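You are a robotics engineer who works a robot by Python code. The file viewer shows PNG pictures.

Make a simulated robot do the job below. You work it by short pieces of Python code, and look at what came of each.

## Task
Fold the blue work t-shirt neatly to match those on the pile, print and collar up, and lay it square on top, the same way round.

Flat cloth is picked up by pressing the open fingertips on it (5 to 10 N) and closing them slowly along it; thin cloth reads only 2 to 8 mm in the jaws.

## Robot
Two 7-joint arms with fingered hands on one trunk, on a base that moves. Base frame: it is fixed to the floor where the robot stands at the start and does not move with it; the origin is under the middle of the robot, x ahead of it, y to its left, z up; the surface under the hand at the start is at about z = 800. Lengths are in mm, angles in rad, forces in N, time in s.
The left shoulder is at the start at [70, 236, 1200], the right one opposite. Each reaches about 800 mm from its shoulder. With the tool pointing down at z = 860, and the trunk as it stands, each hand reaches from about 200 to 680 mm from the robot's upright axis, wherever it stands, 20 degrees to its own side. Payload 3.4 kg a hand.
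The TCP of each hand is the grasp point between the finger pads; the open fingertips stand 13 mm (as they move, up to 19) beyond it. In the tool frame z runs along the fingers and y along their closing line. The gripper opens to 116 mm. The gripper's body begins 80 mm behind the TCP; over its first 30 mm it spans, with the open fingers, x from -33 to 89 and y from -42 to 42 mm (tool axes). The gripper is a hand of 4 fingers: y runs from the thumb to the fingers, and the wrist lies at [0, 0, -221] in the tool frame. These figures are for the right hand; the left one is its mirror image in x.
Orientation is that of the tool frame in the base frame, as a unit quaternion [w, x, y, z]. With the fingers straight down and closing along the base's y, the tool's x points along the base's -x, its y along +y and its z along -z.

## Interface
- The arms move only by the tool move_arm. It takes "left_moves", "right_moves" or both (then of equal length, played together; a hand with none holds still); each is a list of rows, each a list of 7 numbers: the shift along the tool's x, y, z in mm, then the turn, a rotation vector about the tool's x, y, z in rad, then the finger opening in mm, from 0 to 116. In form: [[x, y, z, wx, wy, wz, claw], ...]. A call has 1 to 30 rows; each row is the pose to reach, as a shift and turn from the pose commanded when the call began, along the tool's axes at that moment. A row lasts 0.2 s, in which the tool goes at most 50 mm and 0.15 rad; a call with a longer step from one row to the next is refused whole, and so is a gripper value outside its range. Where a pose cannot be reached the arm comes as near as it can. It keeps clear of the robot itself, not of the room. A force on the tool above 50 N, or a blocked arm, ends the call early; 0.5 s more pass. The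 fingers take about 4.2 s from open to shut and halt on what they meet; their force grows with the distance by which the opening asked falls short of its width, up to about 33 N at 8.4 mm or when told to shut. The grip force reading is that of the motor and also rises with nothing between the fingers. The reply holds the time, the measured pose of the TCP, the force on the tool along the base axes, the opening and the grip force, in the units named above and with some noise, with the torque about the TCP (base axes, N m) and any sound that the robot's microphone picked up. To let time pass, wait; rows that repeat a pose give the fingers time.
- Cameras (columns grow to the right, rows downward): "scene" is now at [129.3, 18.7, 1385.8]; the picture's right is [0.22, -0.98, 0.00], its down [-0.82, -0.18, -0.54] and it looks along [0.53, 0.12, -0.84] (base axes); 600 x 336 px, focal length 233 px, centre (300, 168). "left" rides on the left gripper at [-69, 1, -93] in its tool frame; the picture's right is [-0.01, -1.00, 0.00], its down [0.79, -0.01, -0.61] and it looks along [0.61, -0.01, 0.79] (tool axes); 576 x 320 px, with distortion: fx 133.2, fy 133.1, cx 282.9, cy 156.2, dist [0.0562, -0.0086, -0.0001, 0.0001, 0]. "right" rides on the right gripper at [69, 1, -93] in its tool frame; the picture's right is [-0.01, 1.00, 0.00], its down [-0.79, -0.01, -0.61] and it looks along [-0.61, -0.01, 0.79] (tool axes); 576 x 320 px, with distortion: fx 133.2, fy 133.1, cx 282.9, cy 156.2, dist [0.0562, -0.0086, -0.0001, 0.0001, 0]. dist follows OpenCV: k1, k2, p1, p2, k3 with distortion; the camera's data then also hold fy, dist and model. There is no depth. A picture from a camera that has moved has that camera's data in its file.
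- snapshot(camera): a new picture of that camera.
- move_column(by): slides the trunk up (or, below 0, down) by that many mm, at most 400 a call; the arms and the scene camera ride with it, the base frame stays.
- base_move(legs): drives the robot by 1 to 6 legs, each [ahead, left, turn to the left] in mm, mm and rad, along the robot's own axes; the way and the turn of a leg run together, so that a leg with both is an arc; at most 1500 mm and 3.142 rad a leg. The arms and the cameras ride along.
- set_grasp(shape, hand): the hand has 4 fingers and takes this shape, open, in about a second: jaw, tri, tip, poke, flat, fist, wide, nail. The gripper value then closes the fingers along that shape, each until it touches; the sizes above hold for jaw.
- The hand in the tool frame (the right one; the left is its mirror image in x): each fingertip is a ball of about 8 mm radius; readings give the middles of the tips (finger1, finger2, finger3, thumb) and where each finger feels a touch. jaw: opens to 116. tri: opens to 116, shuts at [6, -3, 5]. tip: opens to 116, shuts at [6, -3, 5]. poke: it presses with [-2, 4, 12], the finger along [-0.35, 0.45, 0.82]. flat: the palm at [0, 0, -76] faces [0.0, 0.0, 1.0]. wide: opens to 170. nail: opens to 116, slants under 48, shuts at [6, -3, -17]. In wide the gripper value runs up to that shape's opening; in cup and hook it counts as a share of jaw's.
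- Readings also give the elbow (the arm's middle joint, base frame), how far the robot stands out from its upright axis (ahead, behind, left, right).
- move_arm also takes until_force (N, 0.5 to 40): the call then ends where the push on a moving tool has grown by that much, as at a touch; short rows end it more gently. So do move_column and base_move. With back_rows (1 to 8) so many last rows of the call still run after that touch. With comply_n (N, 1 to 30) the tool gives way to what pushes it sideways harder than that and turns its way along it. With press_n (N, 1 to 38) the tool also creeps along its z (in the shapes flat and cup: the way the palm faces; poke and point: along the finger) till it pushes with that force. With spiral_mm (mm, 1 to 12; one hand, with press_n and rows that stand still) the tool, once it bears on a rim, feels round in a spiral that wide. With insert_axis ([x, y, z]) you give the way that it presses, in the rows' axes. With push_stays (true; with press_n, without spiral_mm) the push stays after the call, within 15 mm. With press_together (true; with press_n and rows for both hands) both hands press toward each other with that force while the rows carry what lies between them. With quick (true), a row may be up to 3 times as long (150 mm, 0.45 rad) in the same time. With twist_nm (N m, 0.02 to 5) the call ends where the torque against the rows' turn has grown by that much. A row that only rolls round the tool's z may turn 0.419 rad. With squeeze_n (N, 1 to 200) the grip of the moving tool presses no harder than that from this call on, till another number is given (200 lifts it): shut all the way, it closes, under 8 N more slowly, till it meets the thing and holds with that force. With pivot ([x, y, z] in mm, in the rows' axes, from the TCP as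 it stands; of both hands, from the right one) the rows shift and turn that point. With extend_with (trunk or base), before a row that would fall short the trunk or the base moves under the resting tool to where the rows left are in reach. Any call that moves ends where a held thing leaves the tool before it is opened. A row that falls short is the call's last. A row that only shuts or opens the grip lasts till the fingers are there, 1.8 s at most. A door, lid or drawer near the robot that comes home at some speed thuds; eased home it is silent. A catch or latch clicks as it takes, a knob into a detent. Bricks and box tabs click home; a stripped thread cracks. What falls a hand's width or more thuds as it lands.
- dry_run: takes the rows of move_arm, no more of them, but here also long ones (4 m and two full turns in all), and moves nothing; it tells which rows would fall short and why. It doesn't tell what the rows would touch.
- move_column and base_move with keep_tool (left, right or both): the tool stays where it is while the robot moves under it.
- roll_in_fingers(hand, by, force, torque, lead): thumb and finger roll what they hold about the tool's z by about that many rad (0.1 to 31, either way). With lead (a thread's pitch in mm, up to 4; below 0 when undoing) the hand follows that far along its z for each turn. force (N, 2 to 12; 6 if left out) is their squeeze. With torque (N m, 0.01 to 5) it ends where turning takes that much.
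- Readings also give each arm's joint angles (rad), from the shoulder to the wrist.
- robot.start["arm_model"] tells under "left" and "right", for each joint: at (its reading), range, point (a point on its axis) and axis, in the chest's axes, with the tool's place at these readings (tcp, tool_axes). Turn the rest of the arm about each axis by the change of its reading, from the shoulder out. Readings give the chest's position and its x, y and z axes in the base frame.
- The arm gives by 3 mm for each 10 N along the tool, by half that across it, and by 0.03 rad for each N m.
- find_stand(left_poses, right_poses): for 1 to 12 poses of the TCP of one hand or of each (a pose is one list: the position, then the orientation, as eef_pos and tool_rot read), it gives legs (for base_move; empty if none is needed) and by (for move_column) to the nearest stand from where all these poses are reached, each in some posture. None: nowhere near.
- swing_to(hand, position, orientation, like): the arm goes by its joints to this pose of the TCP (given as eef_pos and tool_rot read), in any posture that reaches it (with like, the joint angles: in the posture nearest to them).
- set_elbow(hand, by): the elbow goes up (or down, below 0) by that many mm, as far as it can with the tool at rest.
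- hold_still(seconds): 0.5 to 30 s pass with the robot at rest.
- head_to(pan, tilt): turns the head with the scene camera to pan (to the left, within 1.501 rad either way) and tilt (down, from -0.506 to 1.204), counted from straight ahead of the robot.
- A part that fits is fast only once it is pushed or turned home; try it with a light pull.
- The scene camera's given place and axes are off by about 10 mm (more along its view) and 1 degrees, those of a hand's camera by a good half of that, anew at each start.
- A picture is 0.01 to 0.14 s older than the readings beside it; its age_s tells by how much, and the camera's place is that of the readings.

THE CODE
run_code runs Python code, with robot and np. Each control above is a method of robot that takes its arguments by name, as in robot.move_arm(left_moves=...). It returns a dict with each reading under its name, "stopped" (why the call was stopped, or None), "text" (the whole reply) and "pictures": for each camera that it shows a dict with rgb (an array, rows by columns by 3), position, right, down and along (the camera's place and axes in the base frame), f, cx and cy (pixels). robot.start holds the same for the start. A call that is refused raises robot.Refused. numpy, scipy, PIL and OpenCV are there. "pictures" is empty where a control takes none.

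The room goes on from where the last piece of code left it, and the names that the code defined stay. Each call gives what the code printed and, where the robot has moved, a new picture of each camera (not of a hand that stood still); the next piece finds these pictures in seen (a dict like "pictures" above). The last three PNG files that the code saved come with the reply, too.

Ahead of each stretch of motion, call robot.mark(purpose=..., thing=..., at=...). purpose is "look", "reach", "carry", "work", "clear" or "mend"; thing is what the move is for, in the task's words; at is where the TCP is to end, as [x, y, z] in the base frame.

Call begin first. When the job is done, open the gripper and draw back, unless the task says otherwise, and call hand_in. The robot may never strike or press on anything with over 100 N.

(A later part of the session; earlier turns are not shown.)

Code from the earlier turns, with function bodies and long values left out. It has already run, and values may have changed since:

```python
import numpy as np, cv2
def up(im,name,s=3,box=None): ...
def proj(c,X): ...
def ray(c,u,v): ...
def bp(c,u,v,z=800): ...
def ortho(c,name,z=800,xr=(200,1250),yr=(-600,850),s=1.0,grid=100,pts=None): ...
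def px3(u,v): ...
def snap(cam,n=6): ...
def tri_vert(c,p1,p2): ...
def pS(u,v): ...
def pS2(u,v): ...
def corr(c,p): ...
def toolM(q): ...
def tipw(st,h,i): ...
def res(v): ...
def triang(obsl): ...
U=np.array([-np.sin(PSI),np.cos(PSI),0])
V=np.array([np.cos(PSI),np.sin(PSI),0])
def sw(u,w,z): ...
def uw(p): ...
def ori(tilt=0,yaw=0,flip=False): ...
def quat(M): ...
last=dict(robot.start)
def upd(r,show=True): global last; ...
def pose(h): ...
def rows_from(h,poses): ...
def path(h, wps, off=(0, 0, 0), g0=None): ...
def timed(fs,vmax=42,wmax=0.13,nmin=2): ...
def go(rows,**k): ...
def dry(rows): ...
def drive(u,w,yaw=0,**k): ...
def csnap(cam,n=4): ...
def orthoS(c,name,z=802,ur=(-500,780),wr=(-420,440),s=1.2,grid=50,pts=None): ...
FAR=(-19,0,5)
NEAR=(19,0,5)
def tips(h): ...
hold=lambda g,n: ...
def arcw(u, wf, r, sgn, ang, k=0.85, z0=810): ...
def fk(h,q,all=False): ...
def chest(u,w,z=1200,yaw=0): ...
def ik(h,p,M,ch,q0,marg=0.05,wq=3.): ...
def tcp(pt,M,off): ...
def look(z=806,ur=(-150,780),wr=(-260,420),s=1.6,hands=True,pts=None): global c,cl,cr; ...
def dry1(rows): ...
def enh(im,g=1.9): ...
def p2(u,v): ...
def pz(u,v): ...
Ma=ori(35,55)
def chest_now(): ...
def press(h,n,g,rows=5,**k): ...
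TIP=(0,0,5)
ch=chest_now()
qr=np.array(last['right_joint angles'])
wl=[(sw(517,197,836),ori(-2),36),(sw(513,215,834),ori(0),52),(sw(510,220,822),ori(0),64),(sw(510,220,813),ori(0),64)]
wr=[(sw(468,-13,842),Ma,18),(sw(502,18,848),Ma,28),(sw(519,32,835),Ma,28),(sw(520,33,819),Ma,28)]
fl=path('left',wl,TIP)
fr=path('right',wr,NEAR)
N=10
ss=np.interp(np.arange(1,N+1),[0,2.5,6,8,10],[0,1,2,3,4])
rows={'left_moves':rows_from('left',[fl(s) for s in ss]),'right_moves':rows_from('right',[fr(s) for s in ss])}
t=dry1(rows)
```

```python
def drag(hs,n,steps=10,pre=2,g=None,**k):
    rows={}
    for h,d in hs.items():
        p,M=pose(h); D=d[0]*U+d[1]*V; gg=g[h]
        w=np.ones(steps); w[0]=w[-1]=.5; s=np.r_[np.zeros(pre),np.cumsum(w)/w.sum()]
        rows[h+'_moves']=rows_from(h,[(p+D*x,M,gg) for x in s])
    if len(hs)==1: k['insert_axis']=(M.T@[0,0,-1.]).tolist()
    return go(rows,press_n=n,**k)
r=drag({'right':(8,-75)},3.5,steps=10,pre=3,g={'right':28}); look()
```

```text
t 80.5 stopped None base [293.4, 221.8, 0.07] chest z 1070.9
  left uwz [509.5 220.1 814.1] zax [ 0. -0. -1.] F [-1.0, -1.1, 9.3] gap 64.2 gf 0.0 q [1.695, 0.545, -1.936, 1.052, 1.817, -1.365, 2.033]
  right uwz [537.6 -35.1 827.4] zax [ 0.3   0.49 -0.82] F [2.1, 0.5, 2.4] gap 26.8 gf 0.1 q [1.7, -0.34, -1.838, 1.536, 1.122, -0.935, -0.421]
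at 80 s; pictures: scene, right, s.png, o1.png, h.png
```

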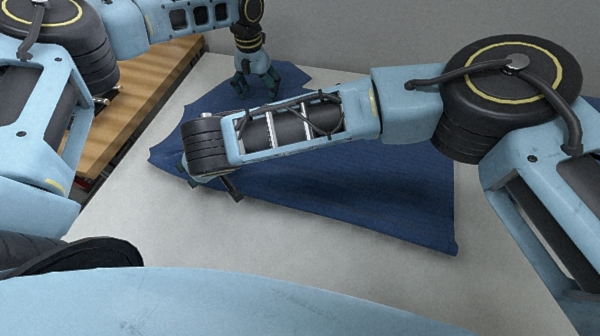

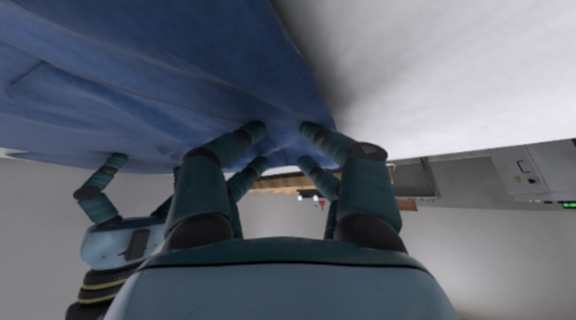

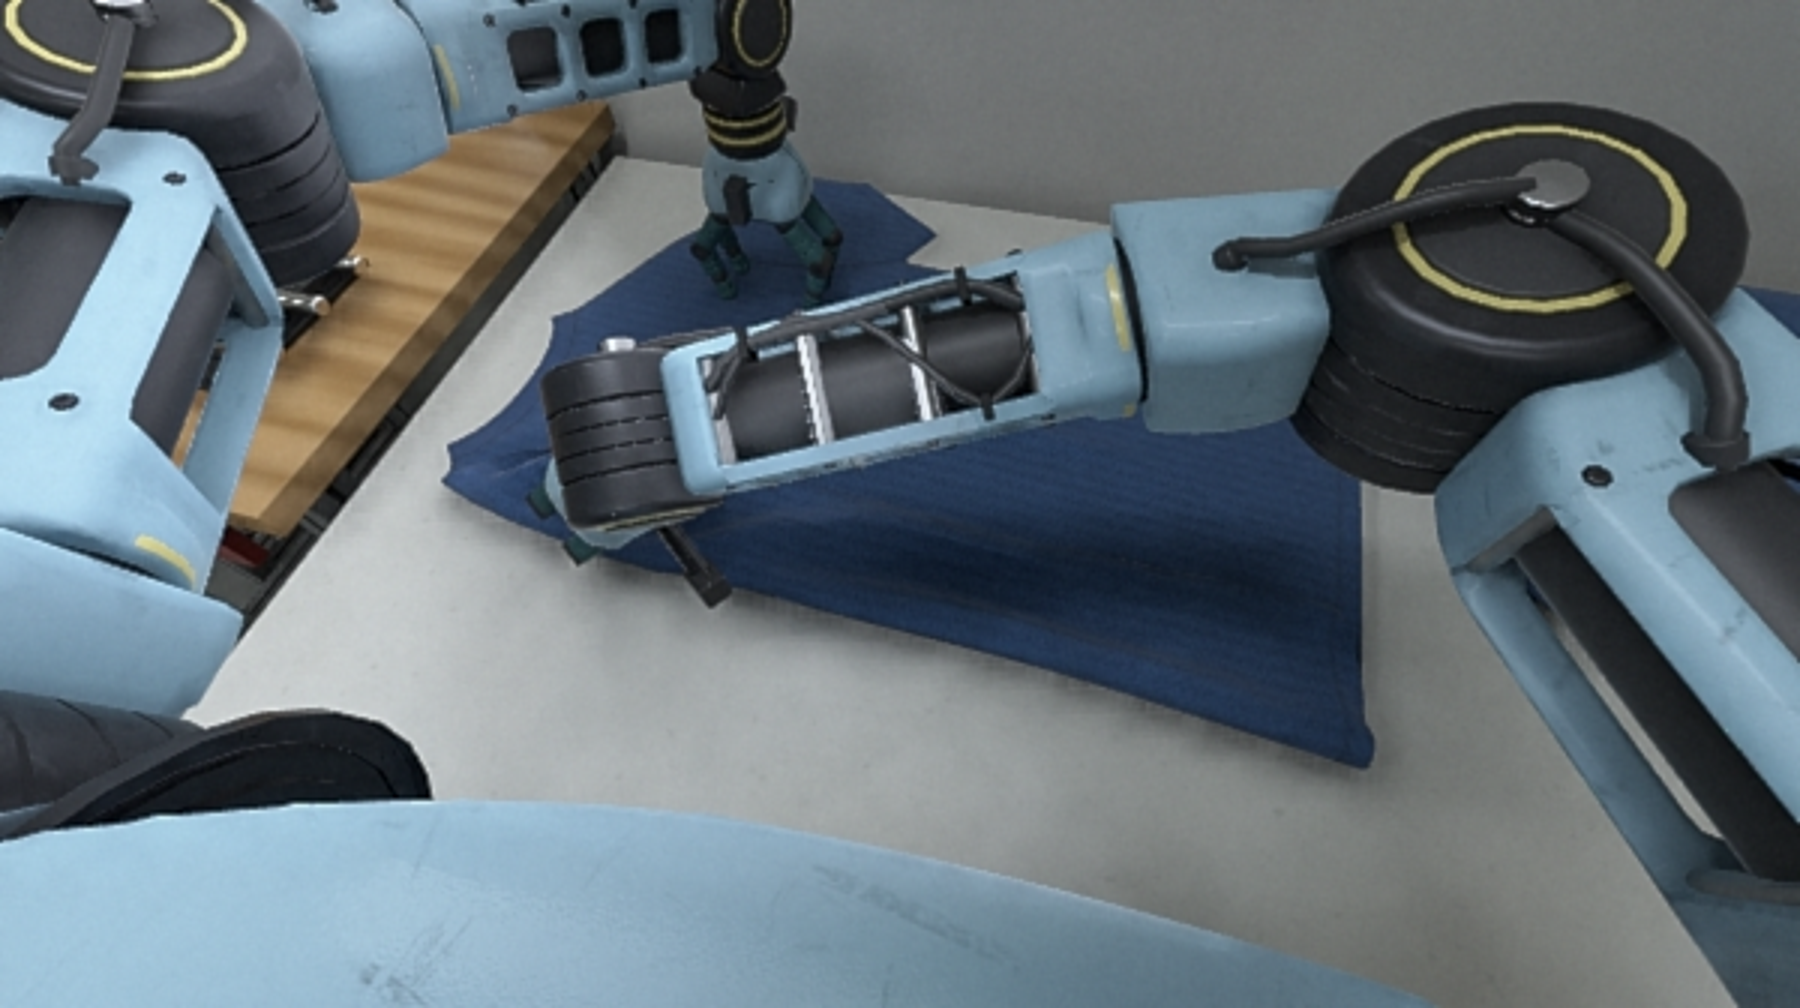

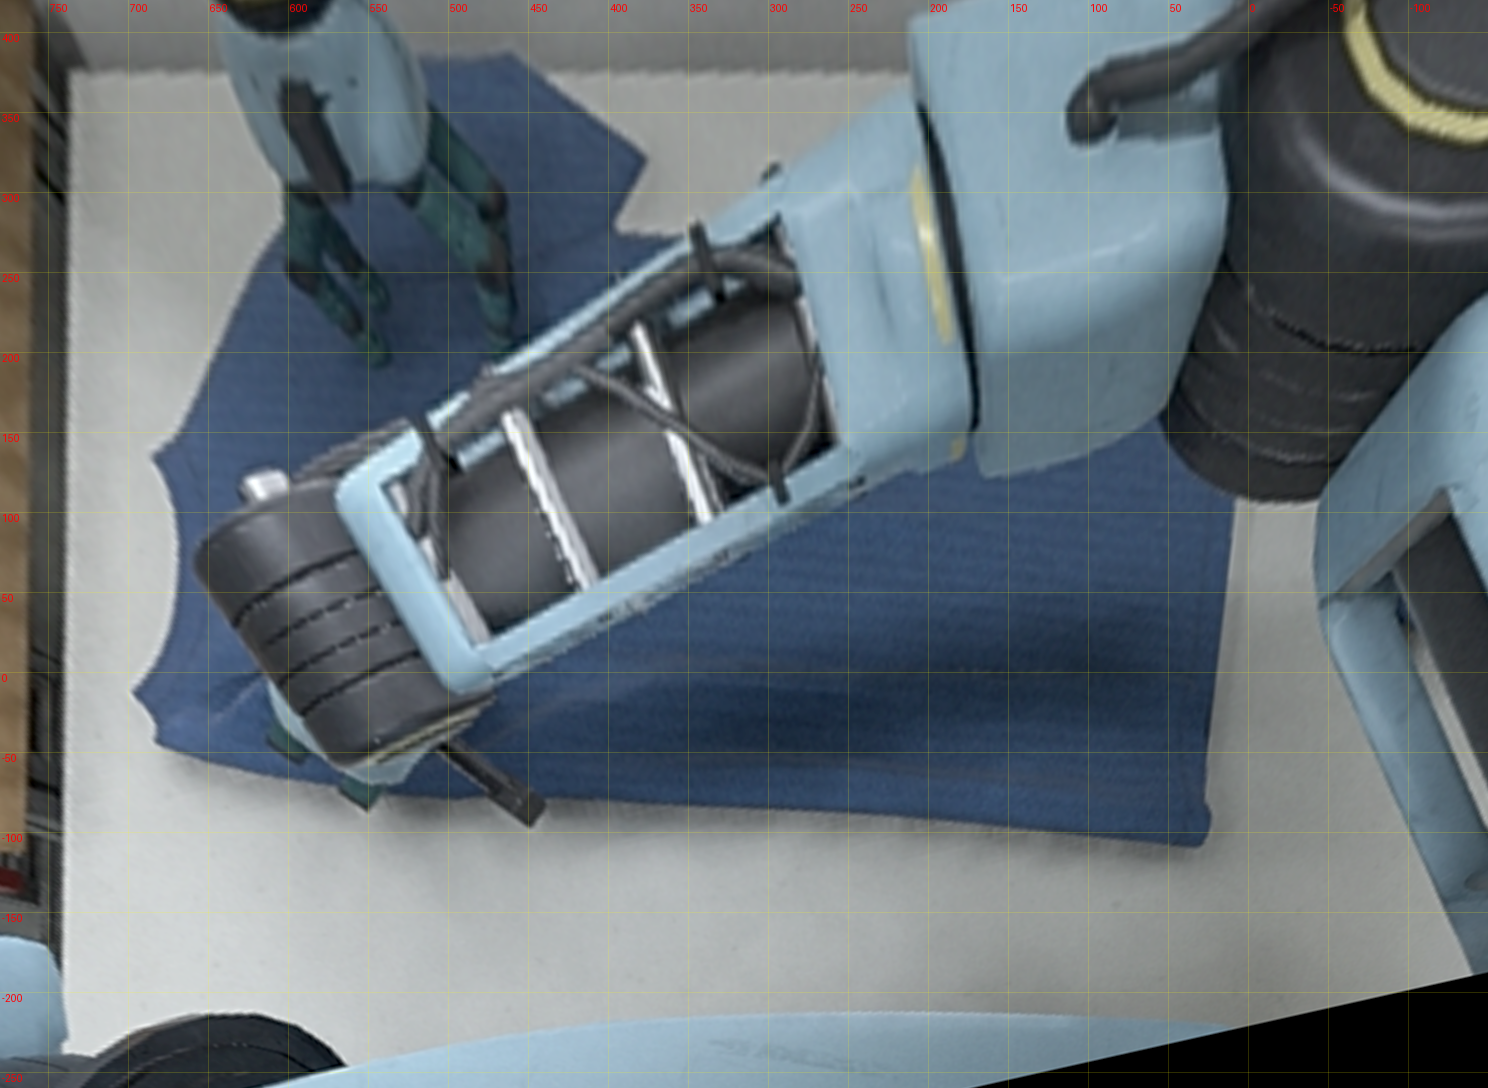

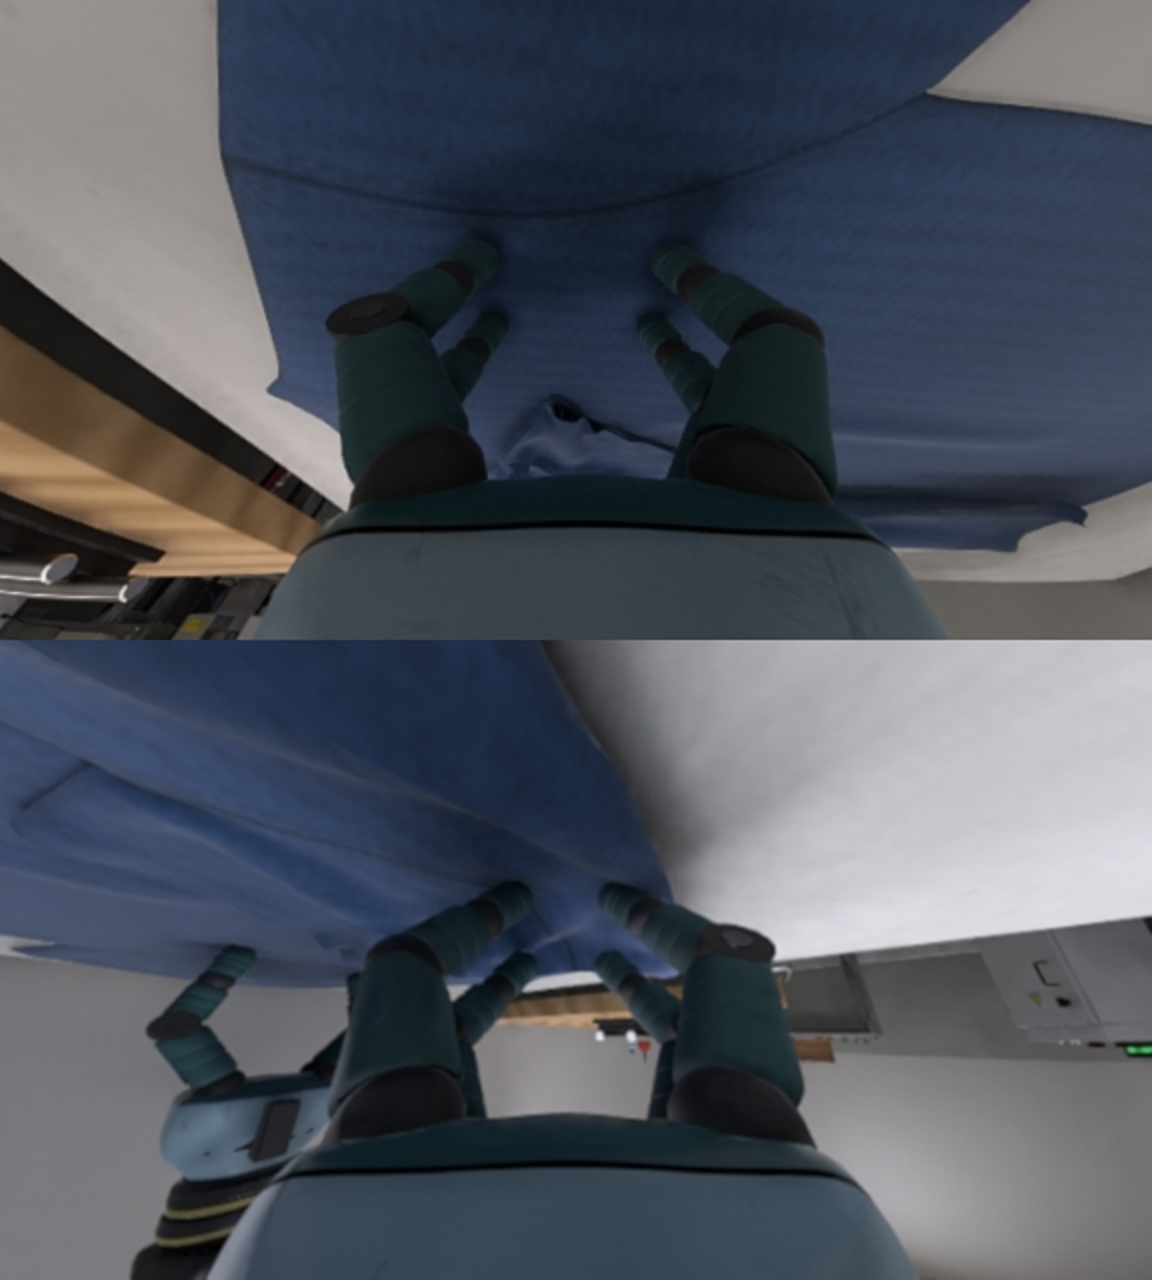

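```python
robot.mark(purpose='mend',thing='blue work t-shirt (set near fold, draw shirt back straight)',at=sw(612,-33,830).round().tolist())
wl=[(sw(515,225,850),ori(-2),56),(sw(575,120,865),ori(-12),36),(sw(609,-8,848),ori(-20),18),(sw(611,-17,828),ori(-20),16)]
wr=[(sw(515,-43,850),ori(33,52),36),(sw(350,-40,870),ori(8,28),66),(sw(190,-36,850),ori(-17,3),100),(sw(170,-38,828),ori(-20),104)]
fl=path('left',wl,FAR); fr=path('right',wr,FAR)
rows=timed({'left':fl,'right':fr},vmax=36); t=dry1(rows); print(t,len(rows['left_moves']))
if t.startswith('every'):
    r=go(rows); look()
```

```text
every row is in reach 14
t 83.7 stopped None base [293.3, 221.8, 0.07] chest z 1070.1
  left uwz [611.6 -33.  835.2] zax [-0.35 -0.03 -0.94] F [-0.4, -0.4, 0.2] gap 16.4 gf 0.0 q [1.887, 1.342, -2.002, 1.967, 1.791, -1.719, 2.178]
  right uwz [170.4 -53.8 837.9] zax [-0.35 -0.02 -0.94] F [0.7, 0.4, -0.7] gap 106.3 gf 0.0 q [1.682, 0.653, -1.763, 2.005, 1.946, -1.506, -0.264]
at 84 s; pictures: scene, right, left, s.png, o1.png, h.png
```

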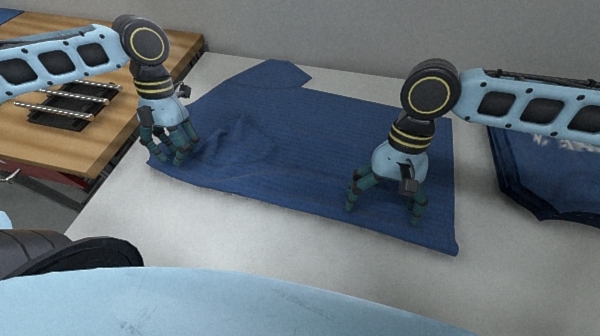

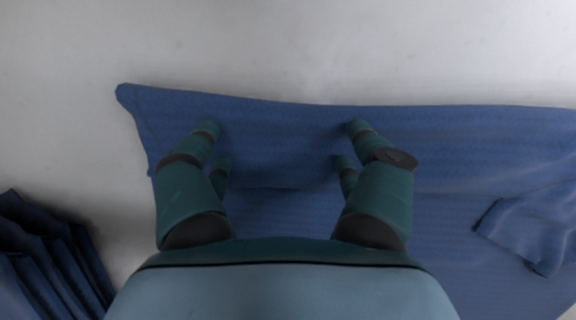

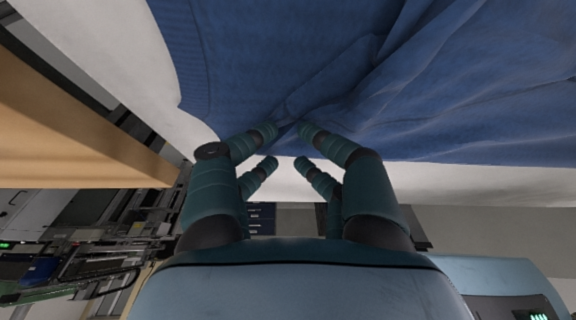

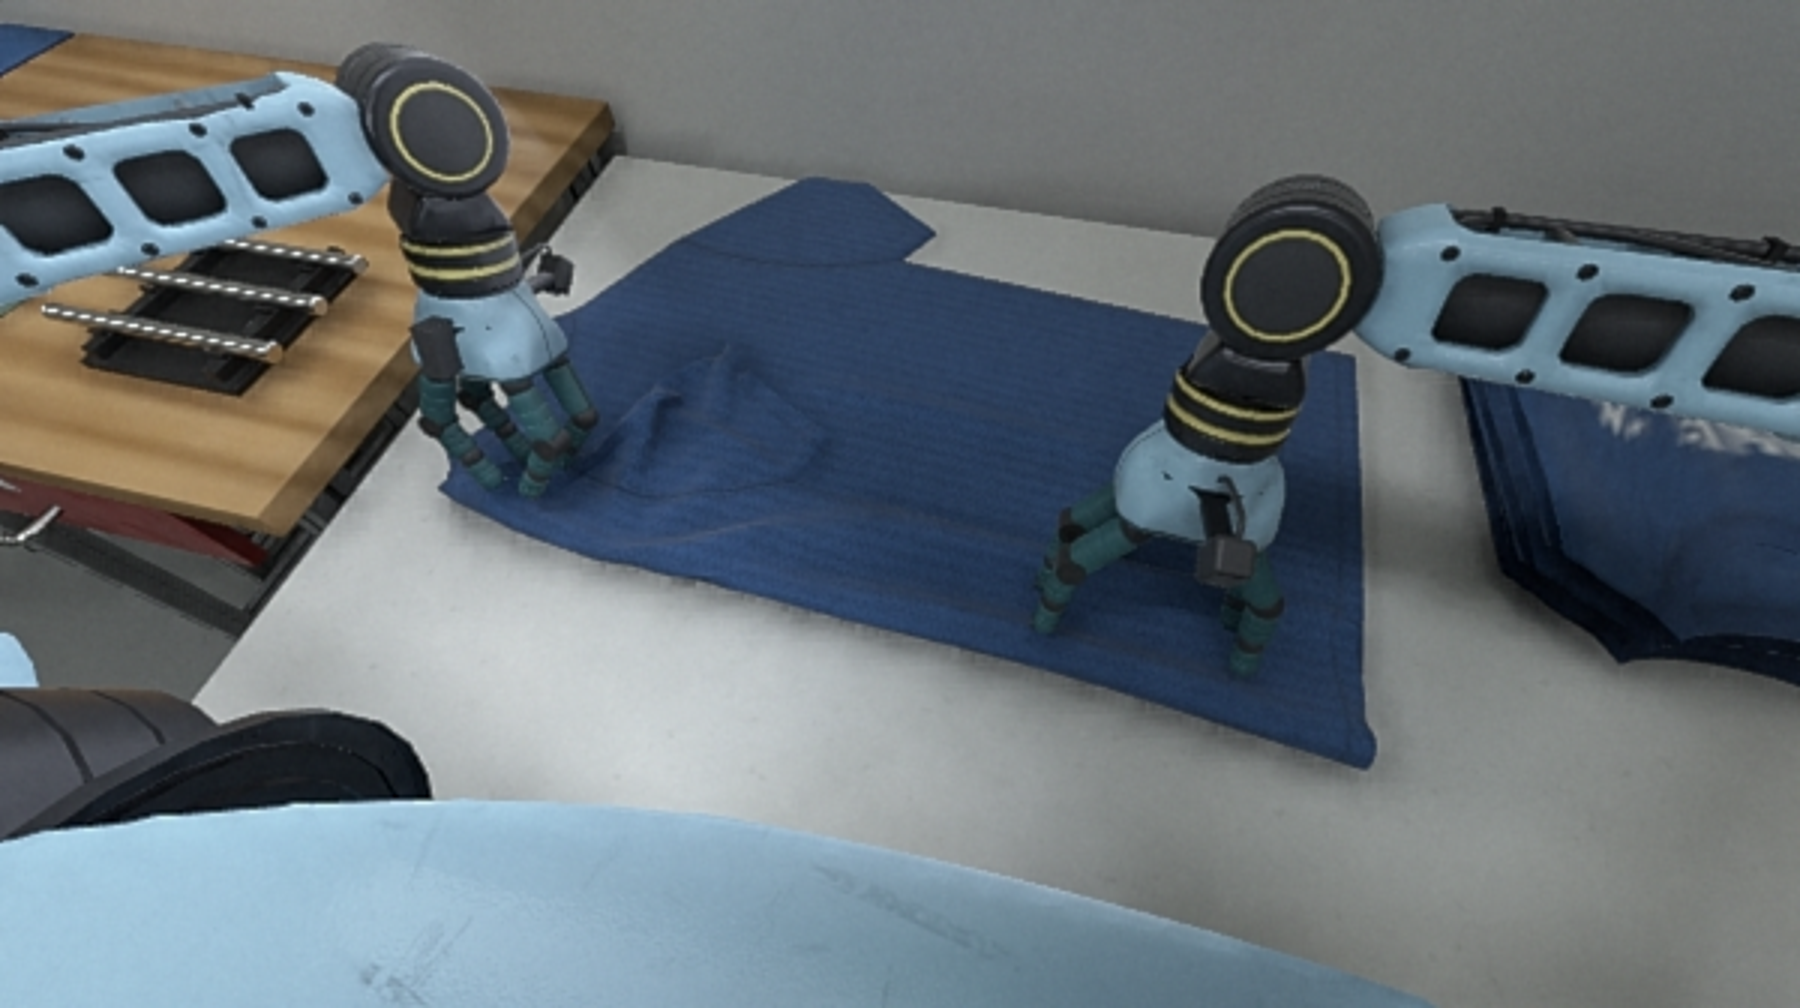

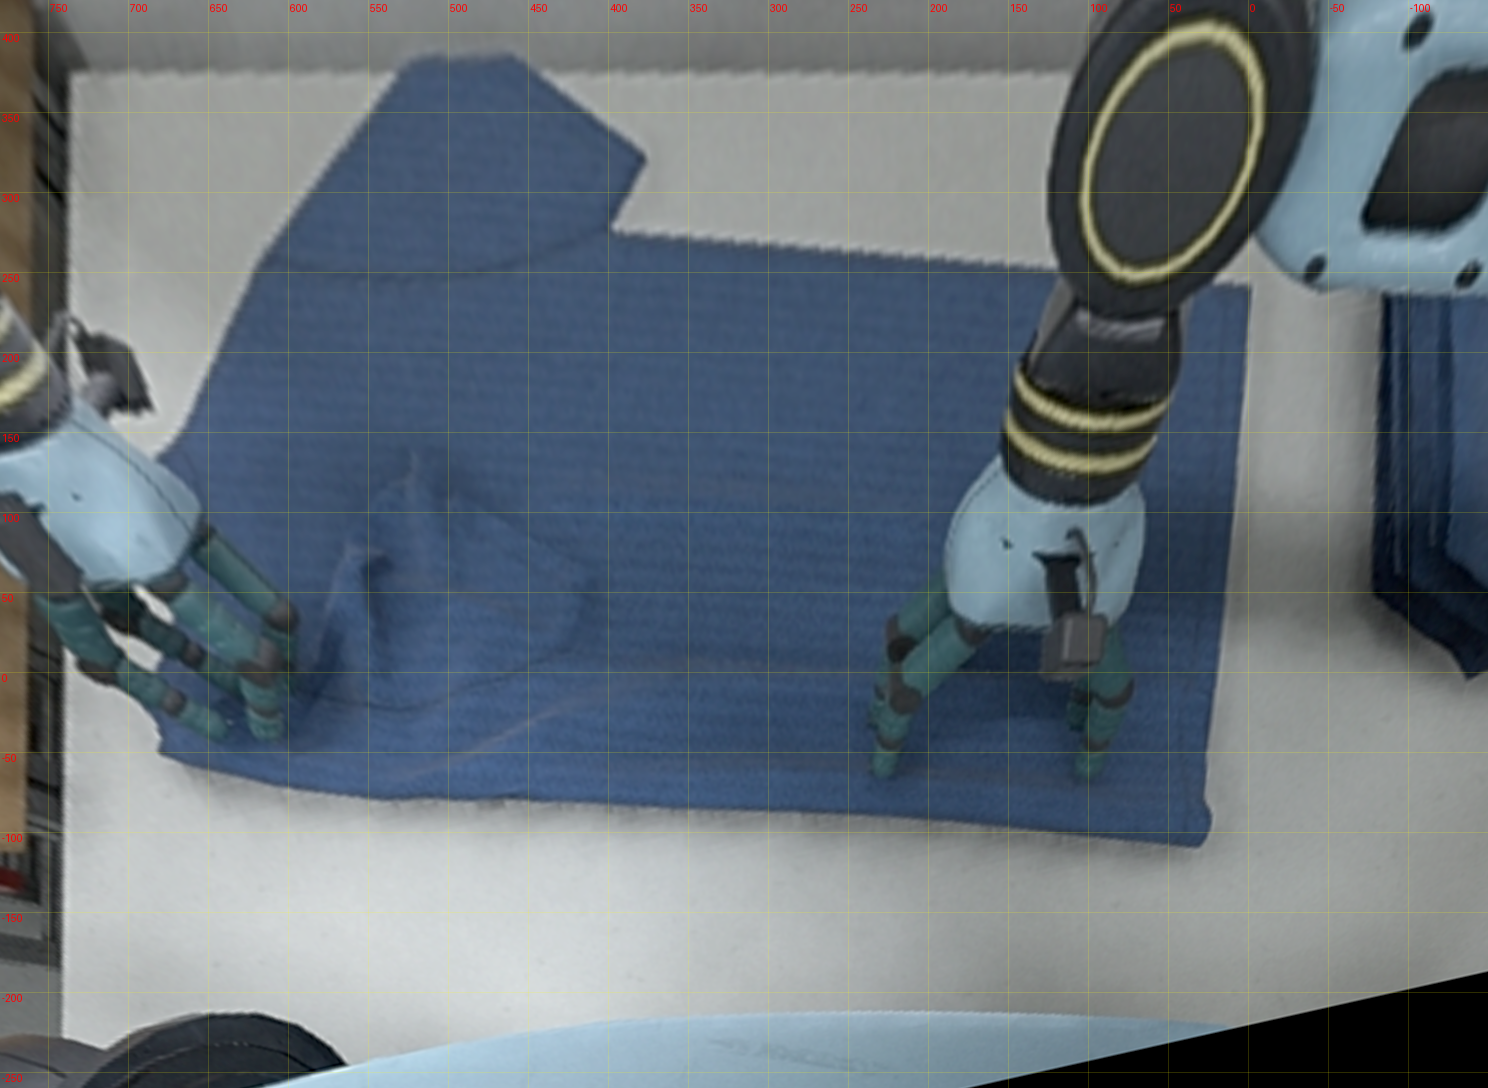

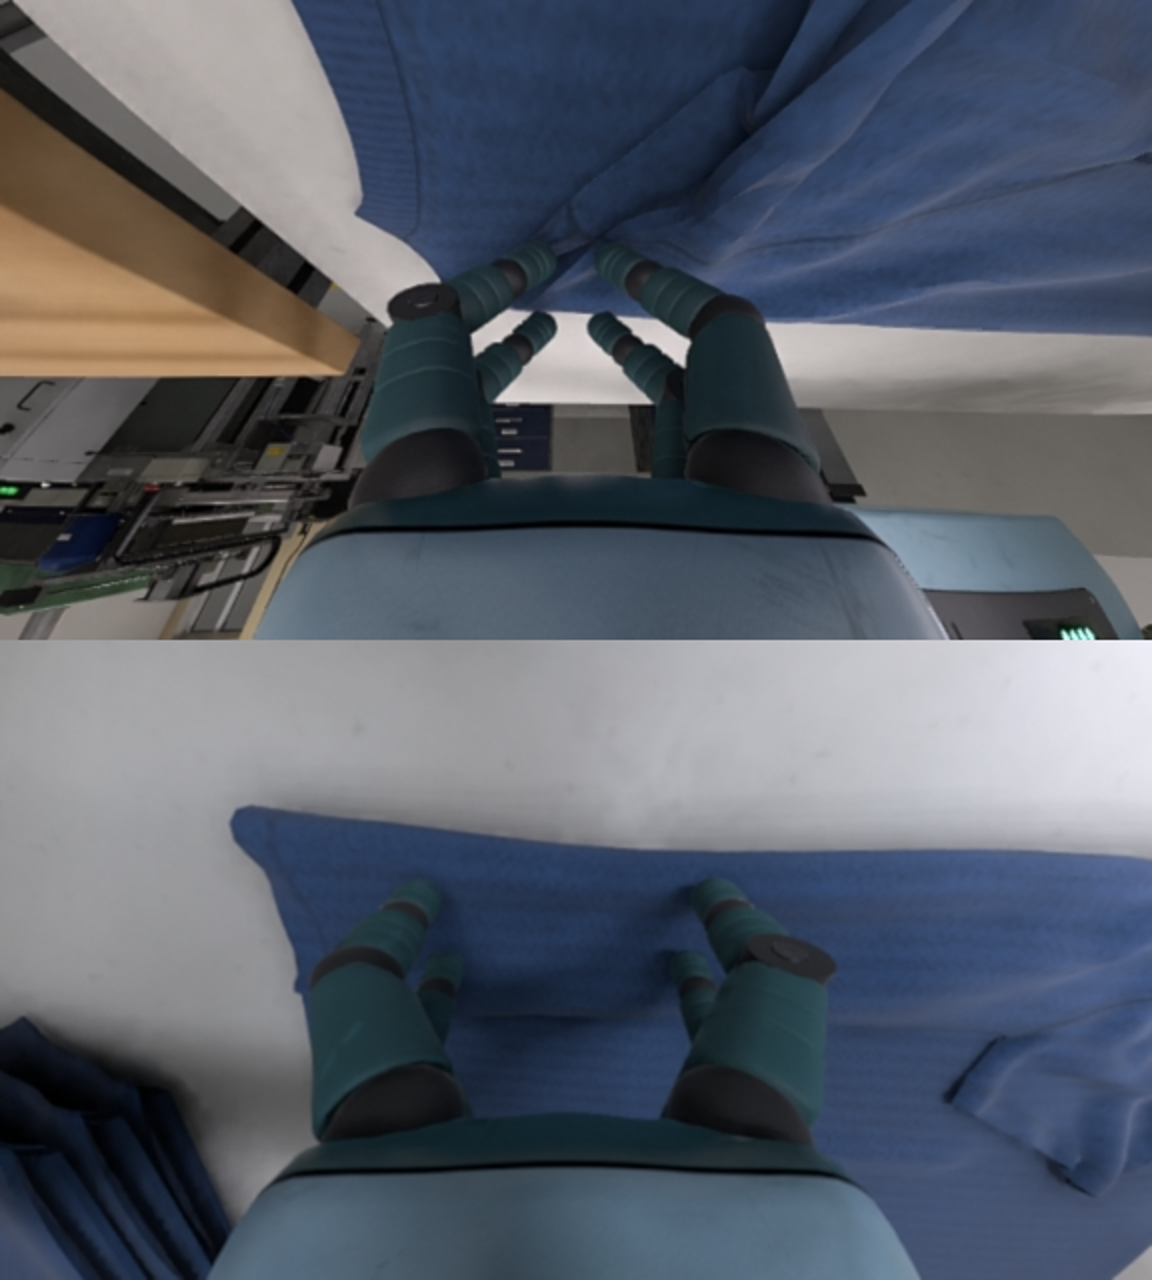

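```python
wl=[(sw(600,-28,816),ori(-20),16),(sw(602,-48,814.5),ori(-20),16),(sw(604,-68,814.5),ori(-20),16)]
wr=[(sw(170,-38,815.5),ori(-20),104),(sw(172,-62,814.5),ori(-20),104),(sw(174,-88,814.5),ori(-20),104)]
rows=timed({'left':path('left',wl,FAR,16),'right':path('right',wr,FAR,104)},vmax=9); print(len(rows['left_moves']))
r=go(rows); look()
```

```text
10
t 86.3 stopped None base [293.3, 221.8, 0.07] chest z 1070.1
  left uwz [604.3 -84.3 825.9] zax [-0.34 -0.03 -0.94] F [0.1, -0.5, 0.4] gap 16.4 gf 0.1 q [1.868, 1.51, -1.993, 2.189, 1.728, -1.724, 2.251]
  right uwz [ 173.8 -104.7  825.5] zax [-0.34 -0.02 -0.94] F [0.4, 0.0, -1.3] gap 104.5 gf 0.1 q [1.656, 0.682, -1.775, 2.194, 1.885, -1.442, -0.12]
at 86 s; pictures: scene, right, left, s.png, o1.png, h.png
```

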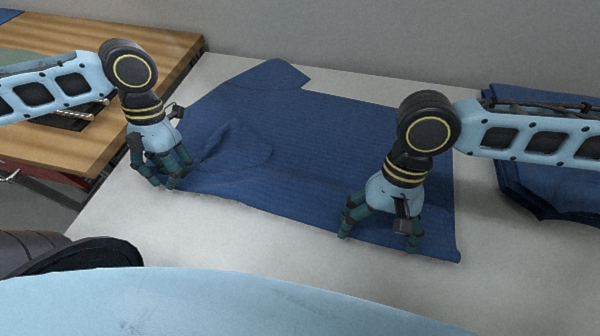

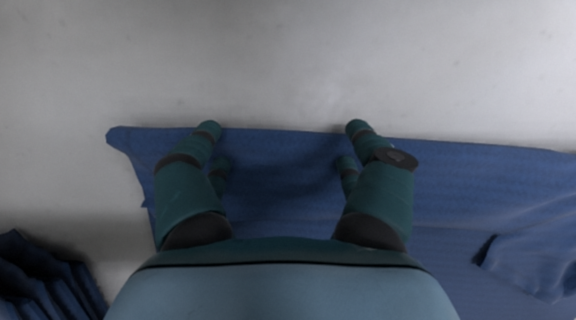

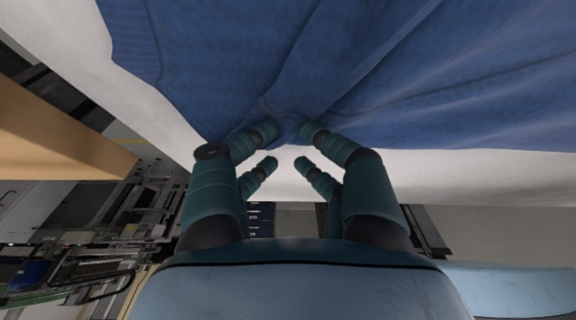

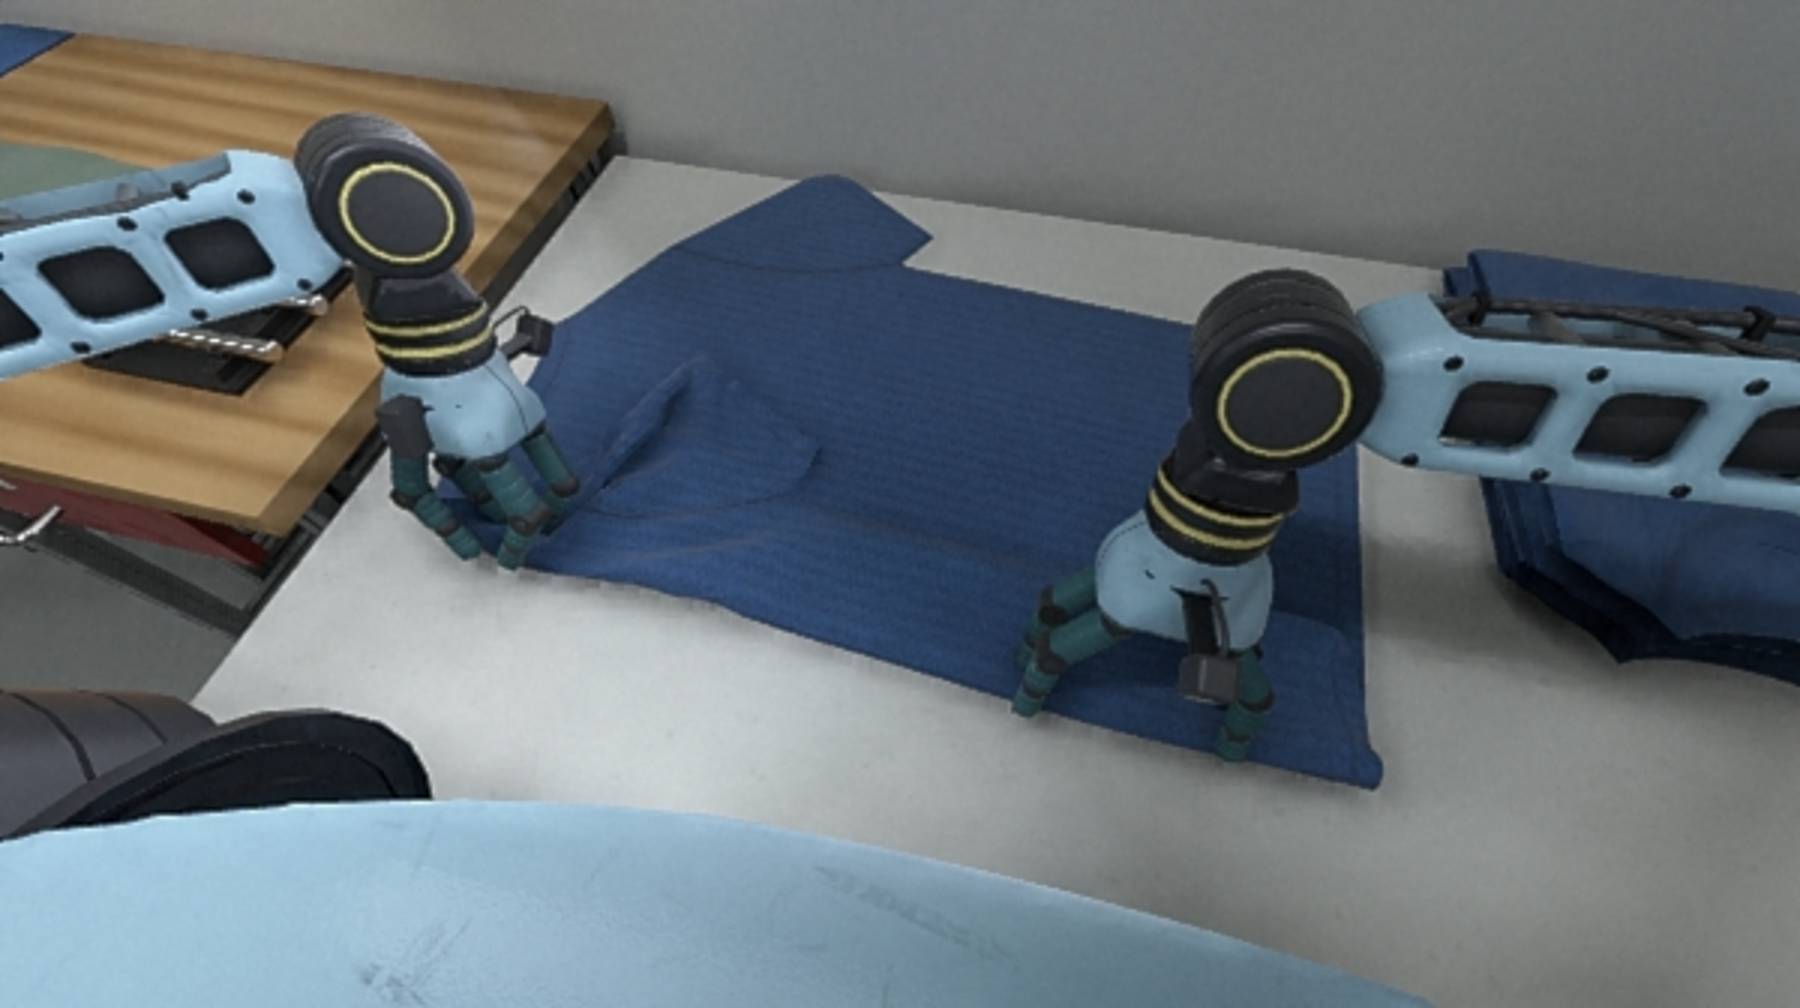

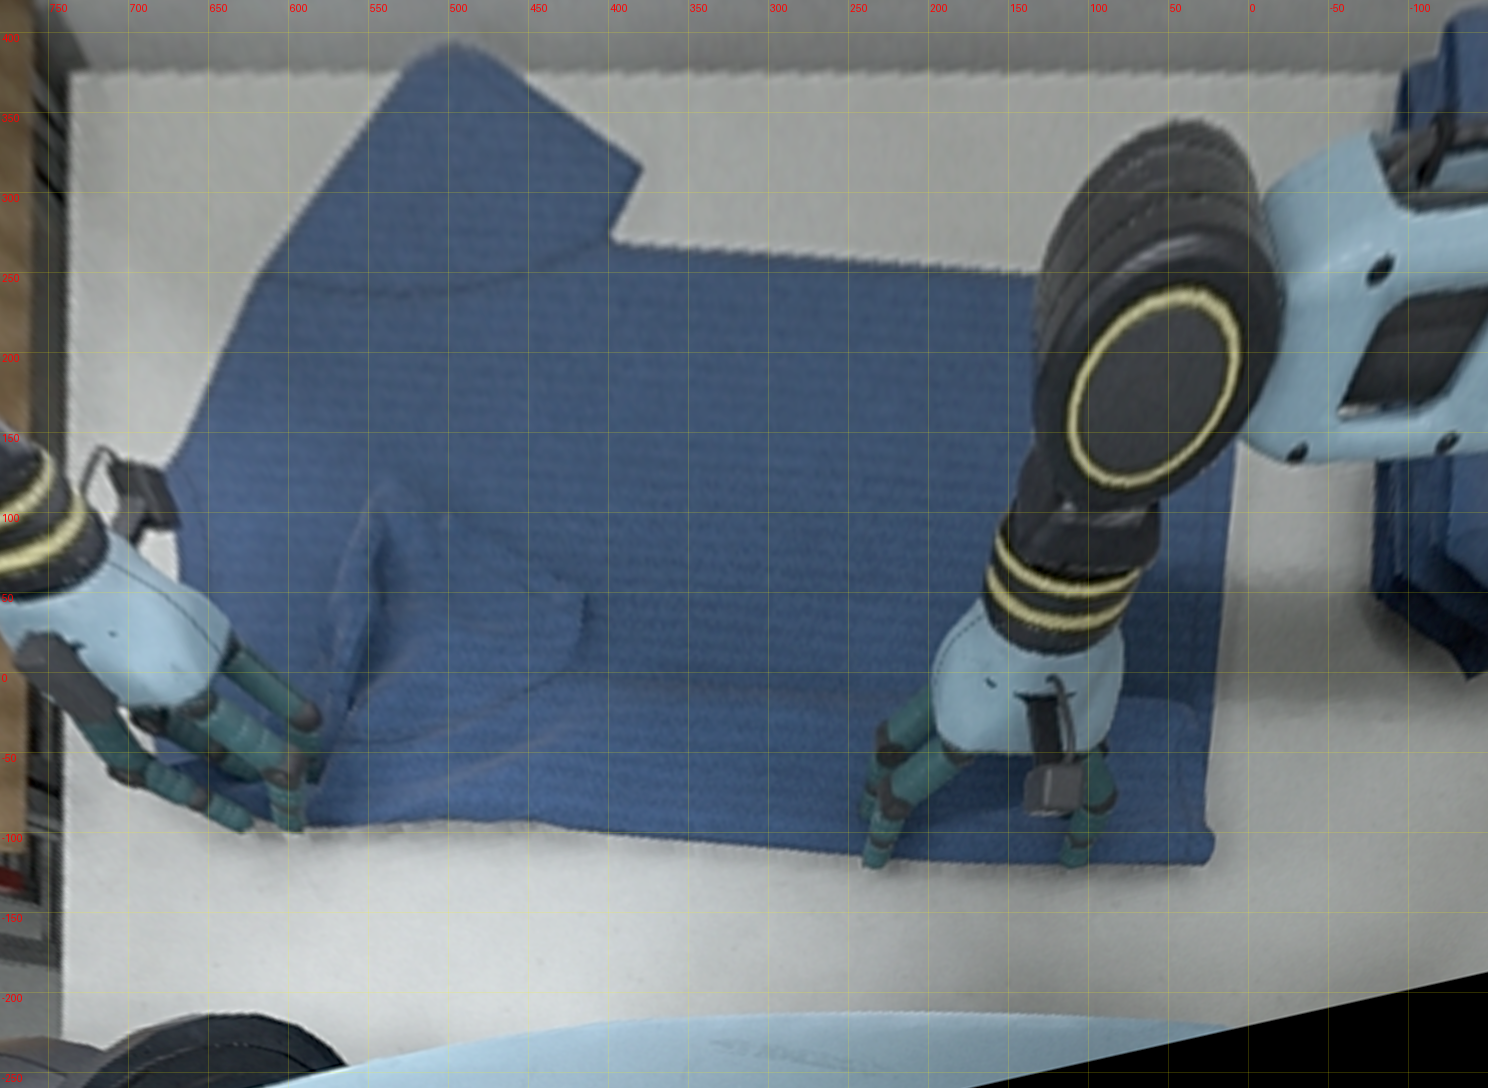

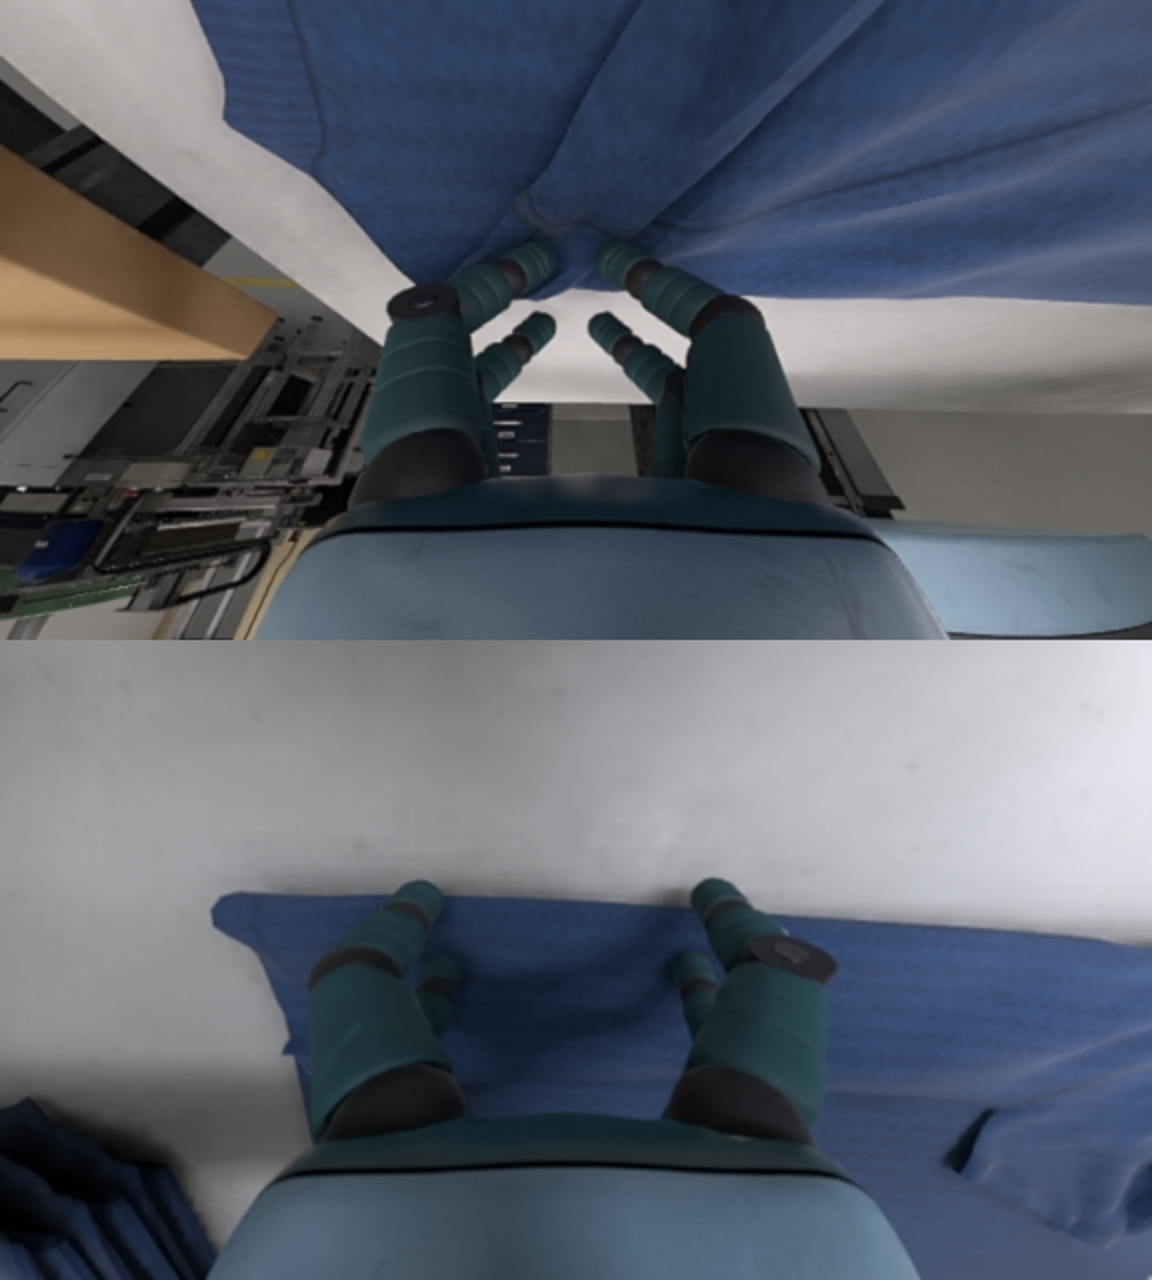

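```python
robot.mark(purpose='mend',thing='blue work t-shirt (draw back straight)',at=sw(579,-203,826).round().tolist())
wl=[(sw(604,-68,811.8),ori(-20),16),(sw(592,-129,811.8),ori(-28),16),(sw(579,-190,811.8),ori(-36),16)]
wr=[(sw(174,-88,811.3),ori(-20),104),(sw(161,-133.5,811.3),ori(-26),104),(sw(149,-179,811.3),ori(-33),104)]
fl=path('left',wl,FAR,16); fr=path('right',wr,FAR,104)
ss=[.6,1]+list(1+2*np.cumsum([.4,.8,1,1,1,1,1,1,.8,.4])/8.4)
rows={'left_moves':rows_from('left',[fl(s) for s in ss]),'right_moves':rows_from('right',[fr(s) for s in ss])}
t=dry1(rows); print(t)
if t.startswith('every'):
    r=go(rows); look(wr=(-300,380))
```

```text
every row is in reach
t 89.4 stopped None base [293.3, 221.8, 0.07] chest z 1070.7
  left uwz [ 579.3 -201.7  827.8] zax [-0.58 -0.04 -0.81] F [1.7, -0.3, 3.7] gap 15.9 gf 0.2 q [1.752, 1.649, -2.004, 2.435, 1.819, -1.854, 2.407]
  right uwz [ 149.1 -191.7  826.3] zax [-0.54 -0.03 -0.84] F [1.7, 0.2, -0.4] gap 104.8 gf 0.0 q [1.607, 0.801, -1.829, 2.375, 1.998, -1.41, -0.087]
at 89 s; pictures: scene, right, left, s.png, o1.png, h.png
```

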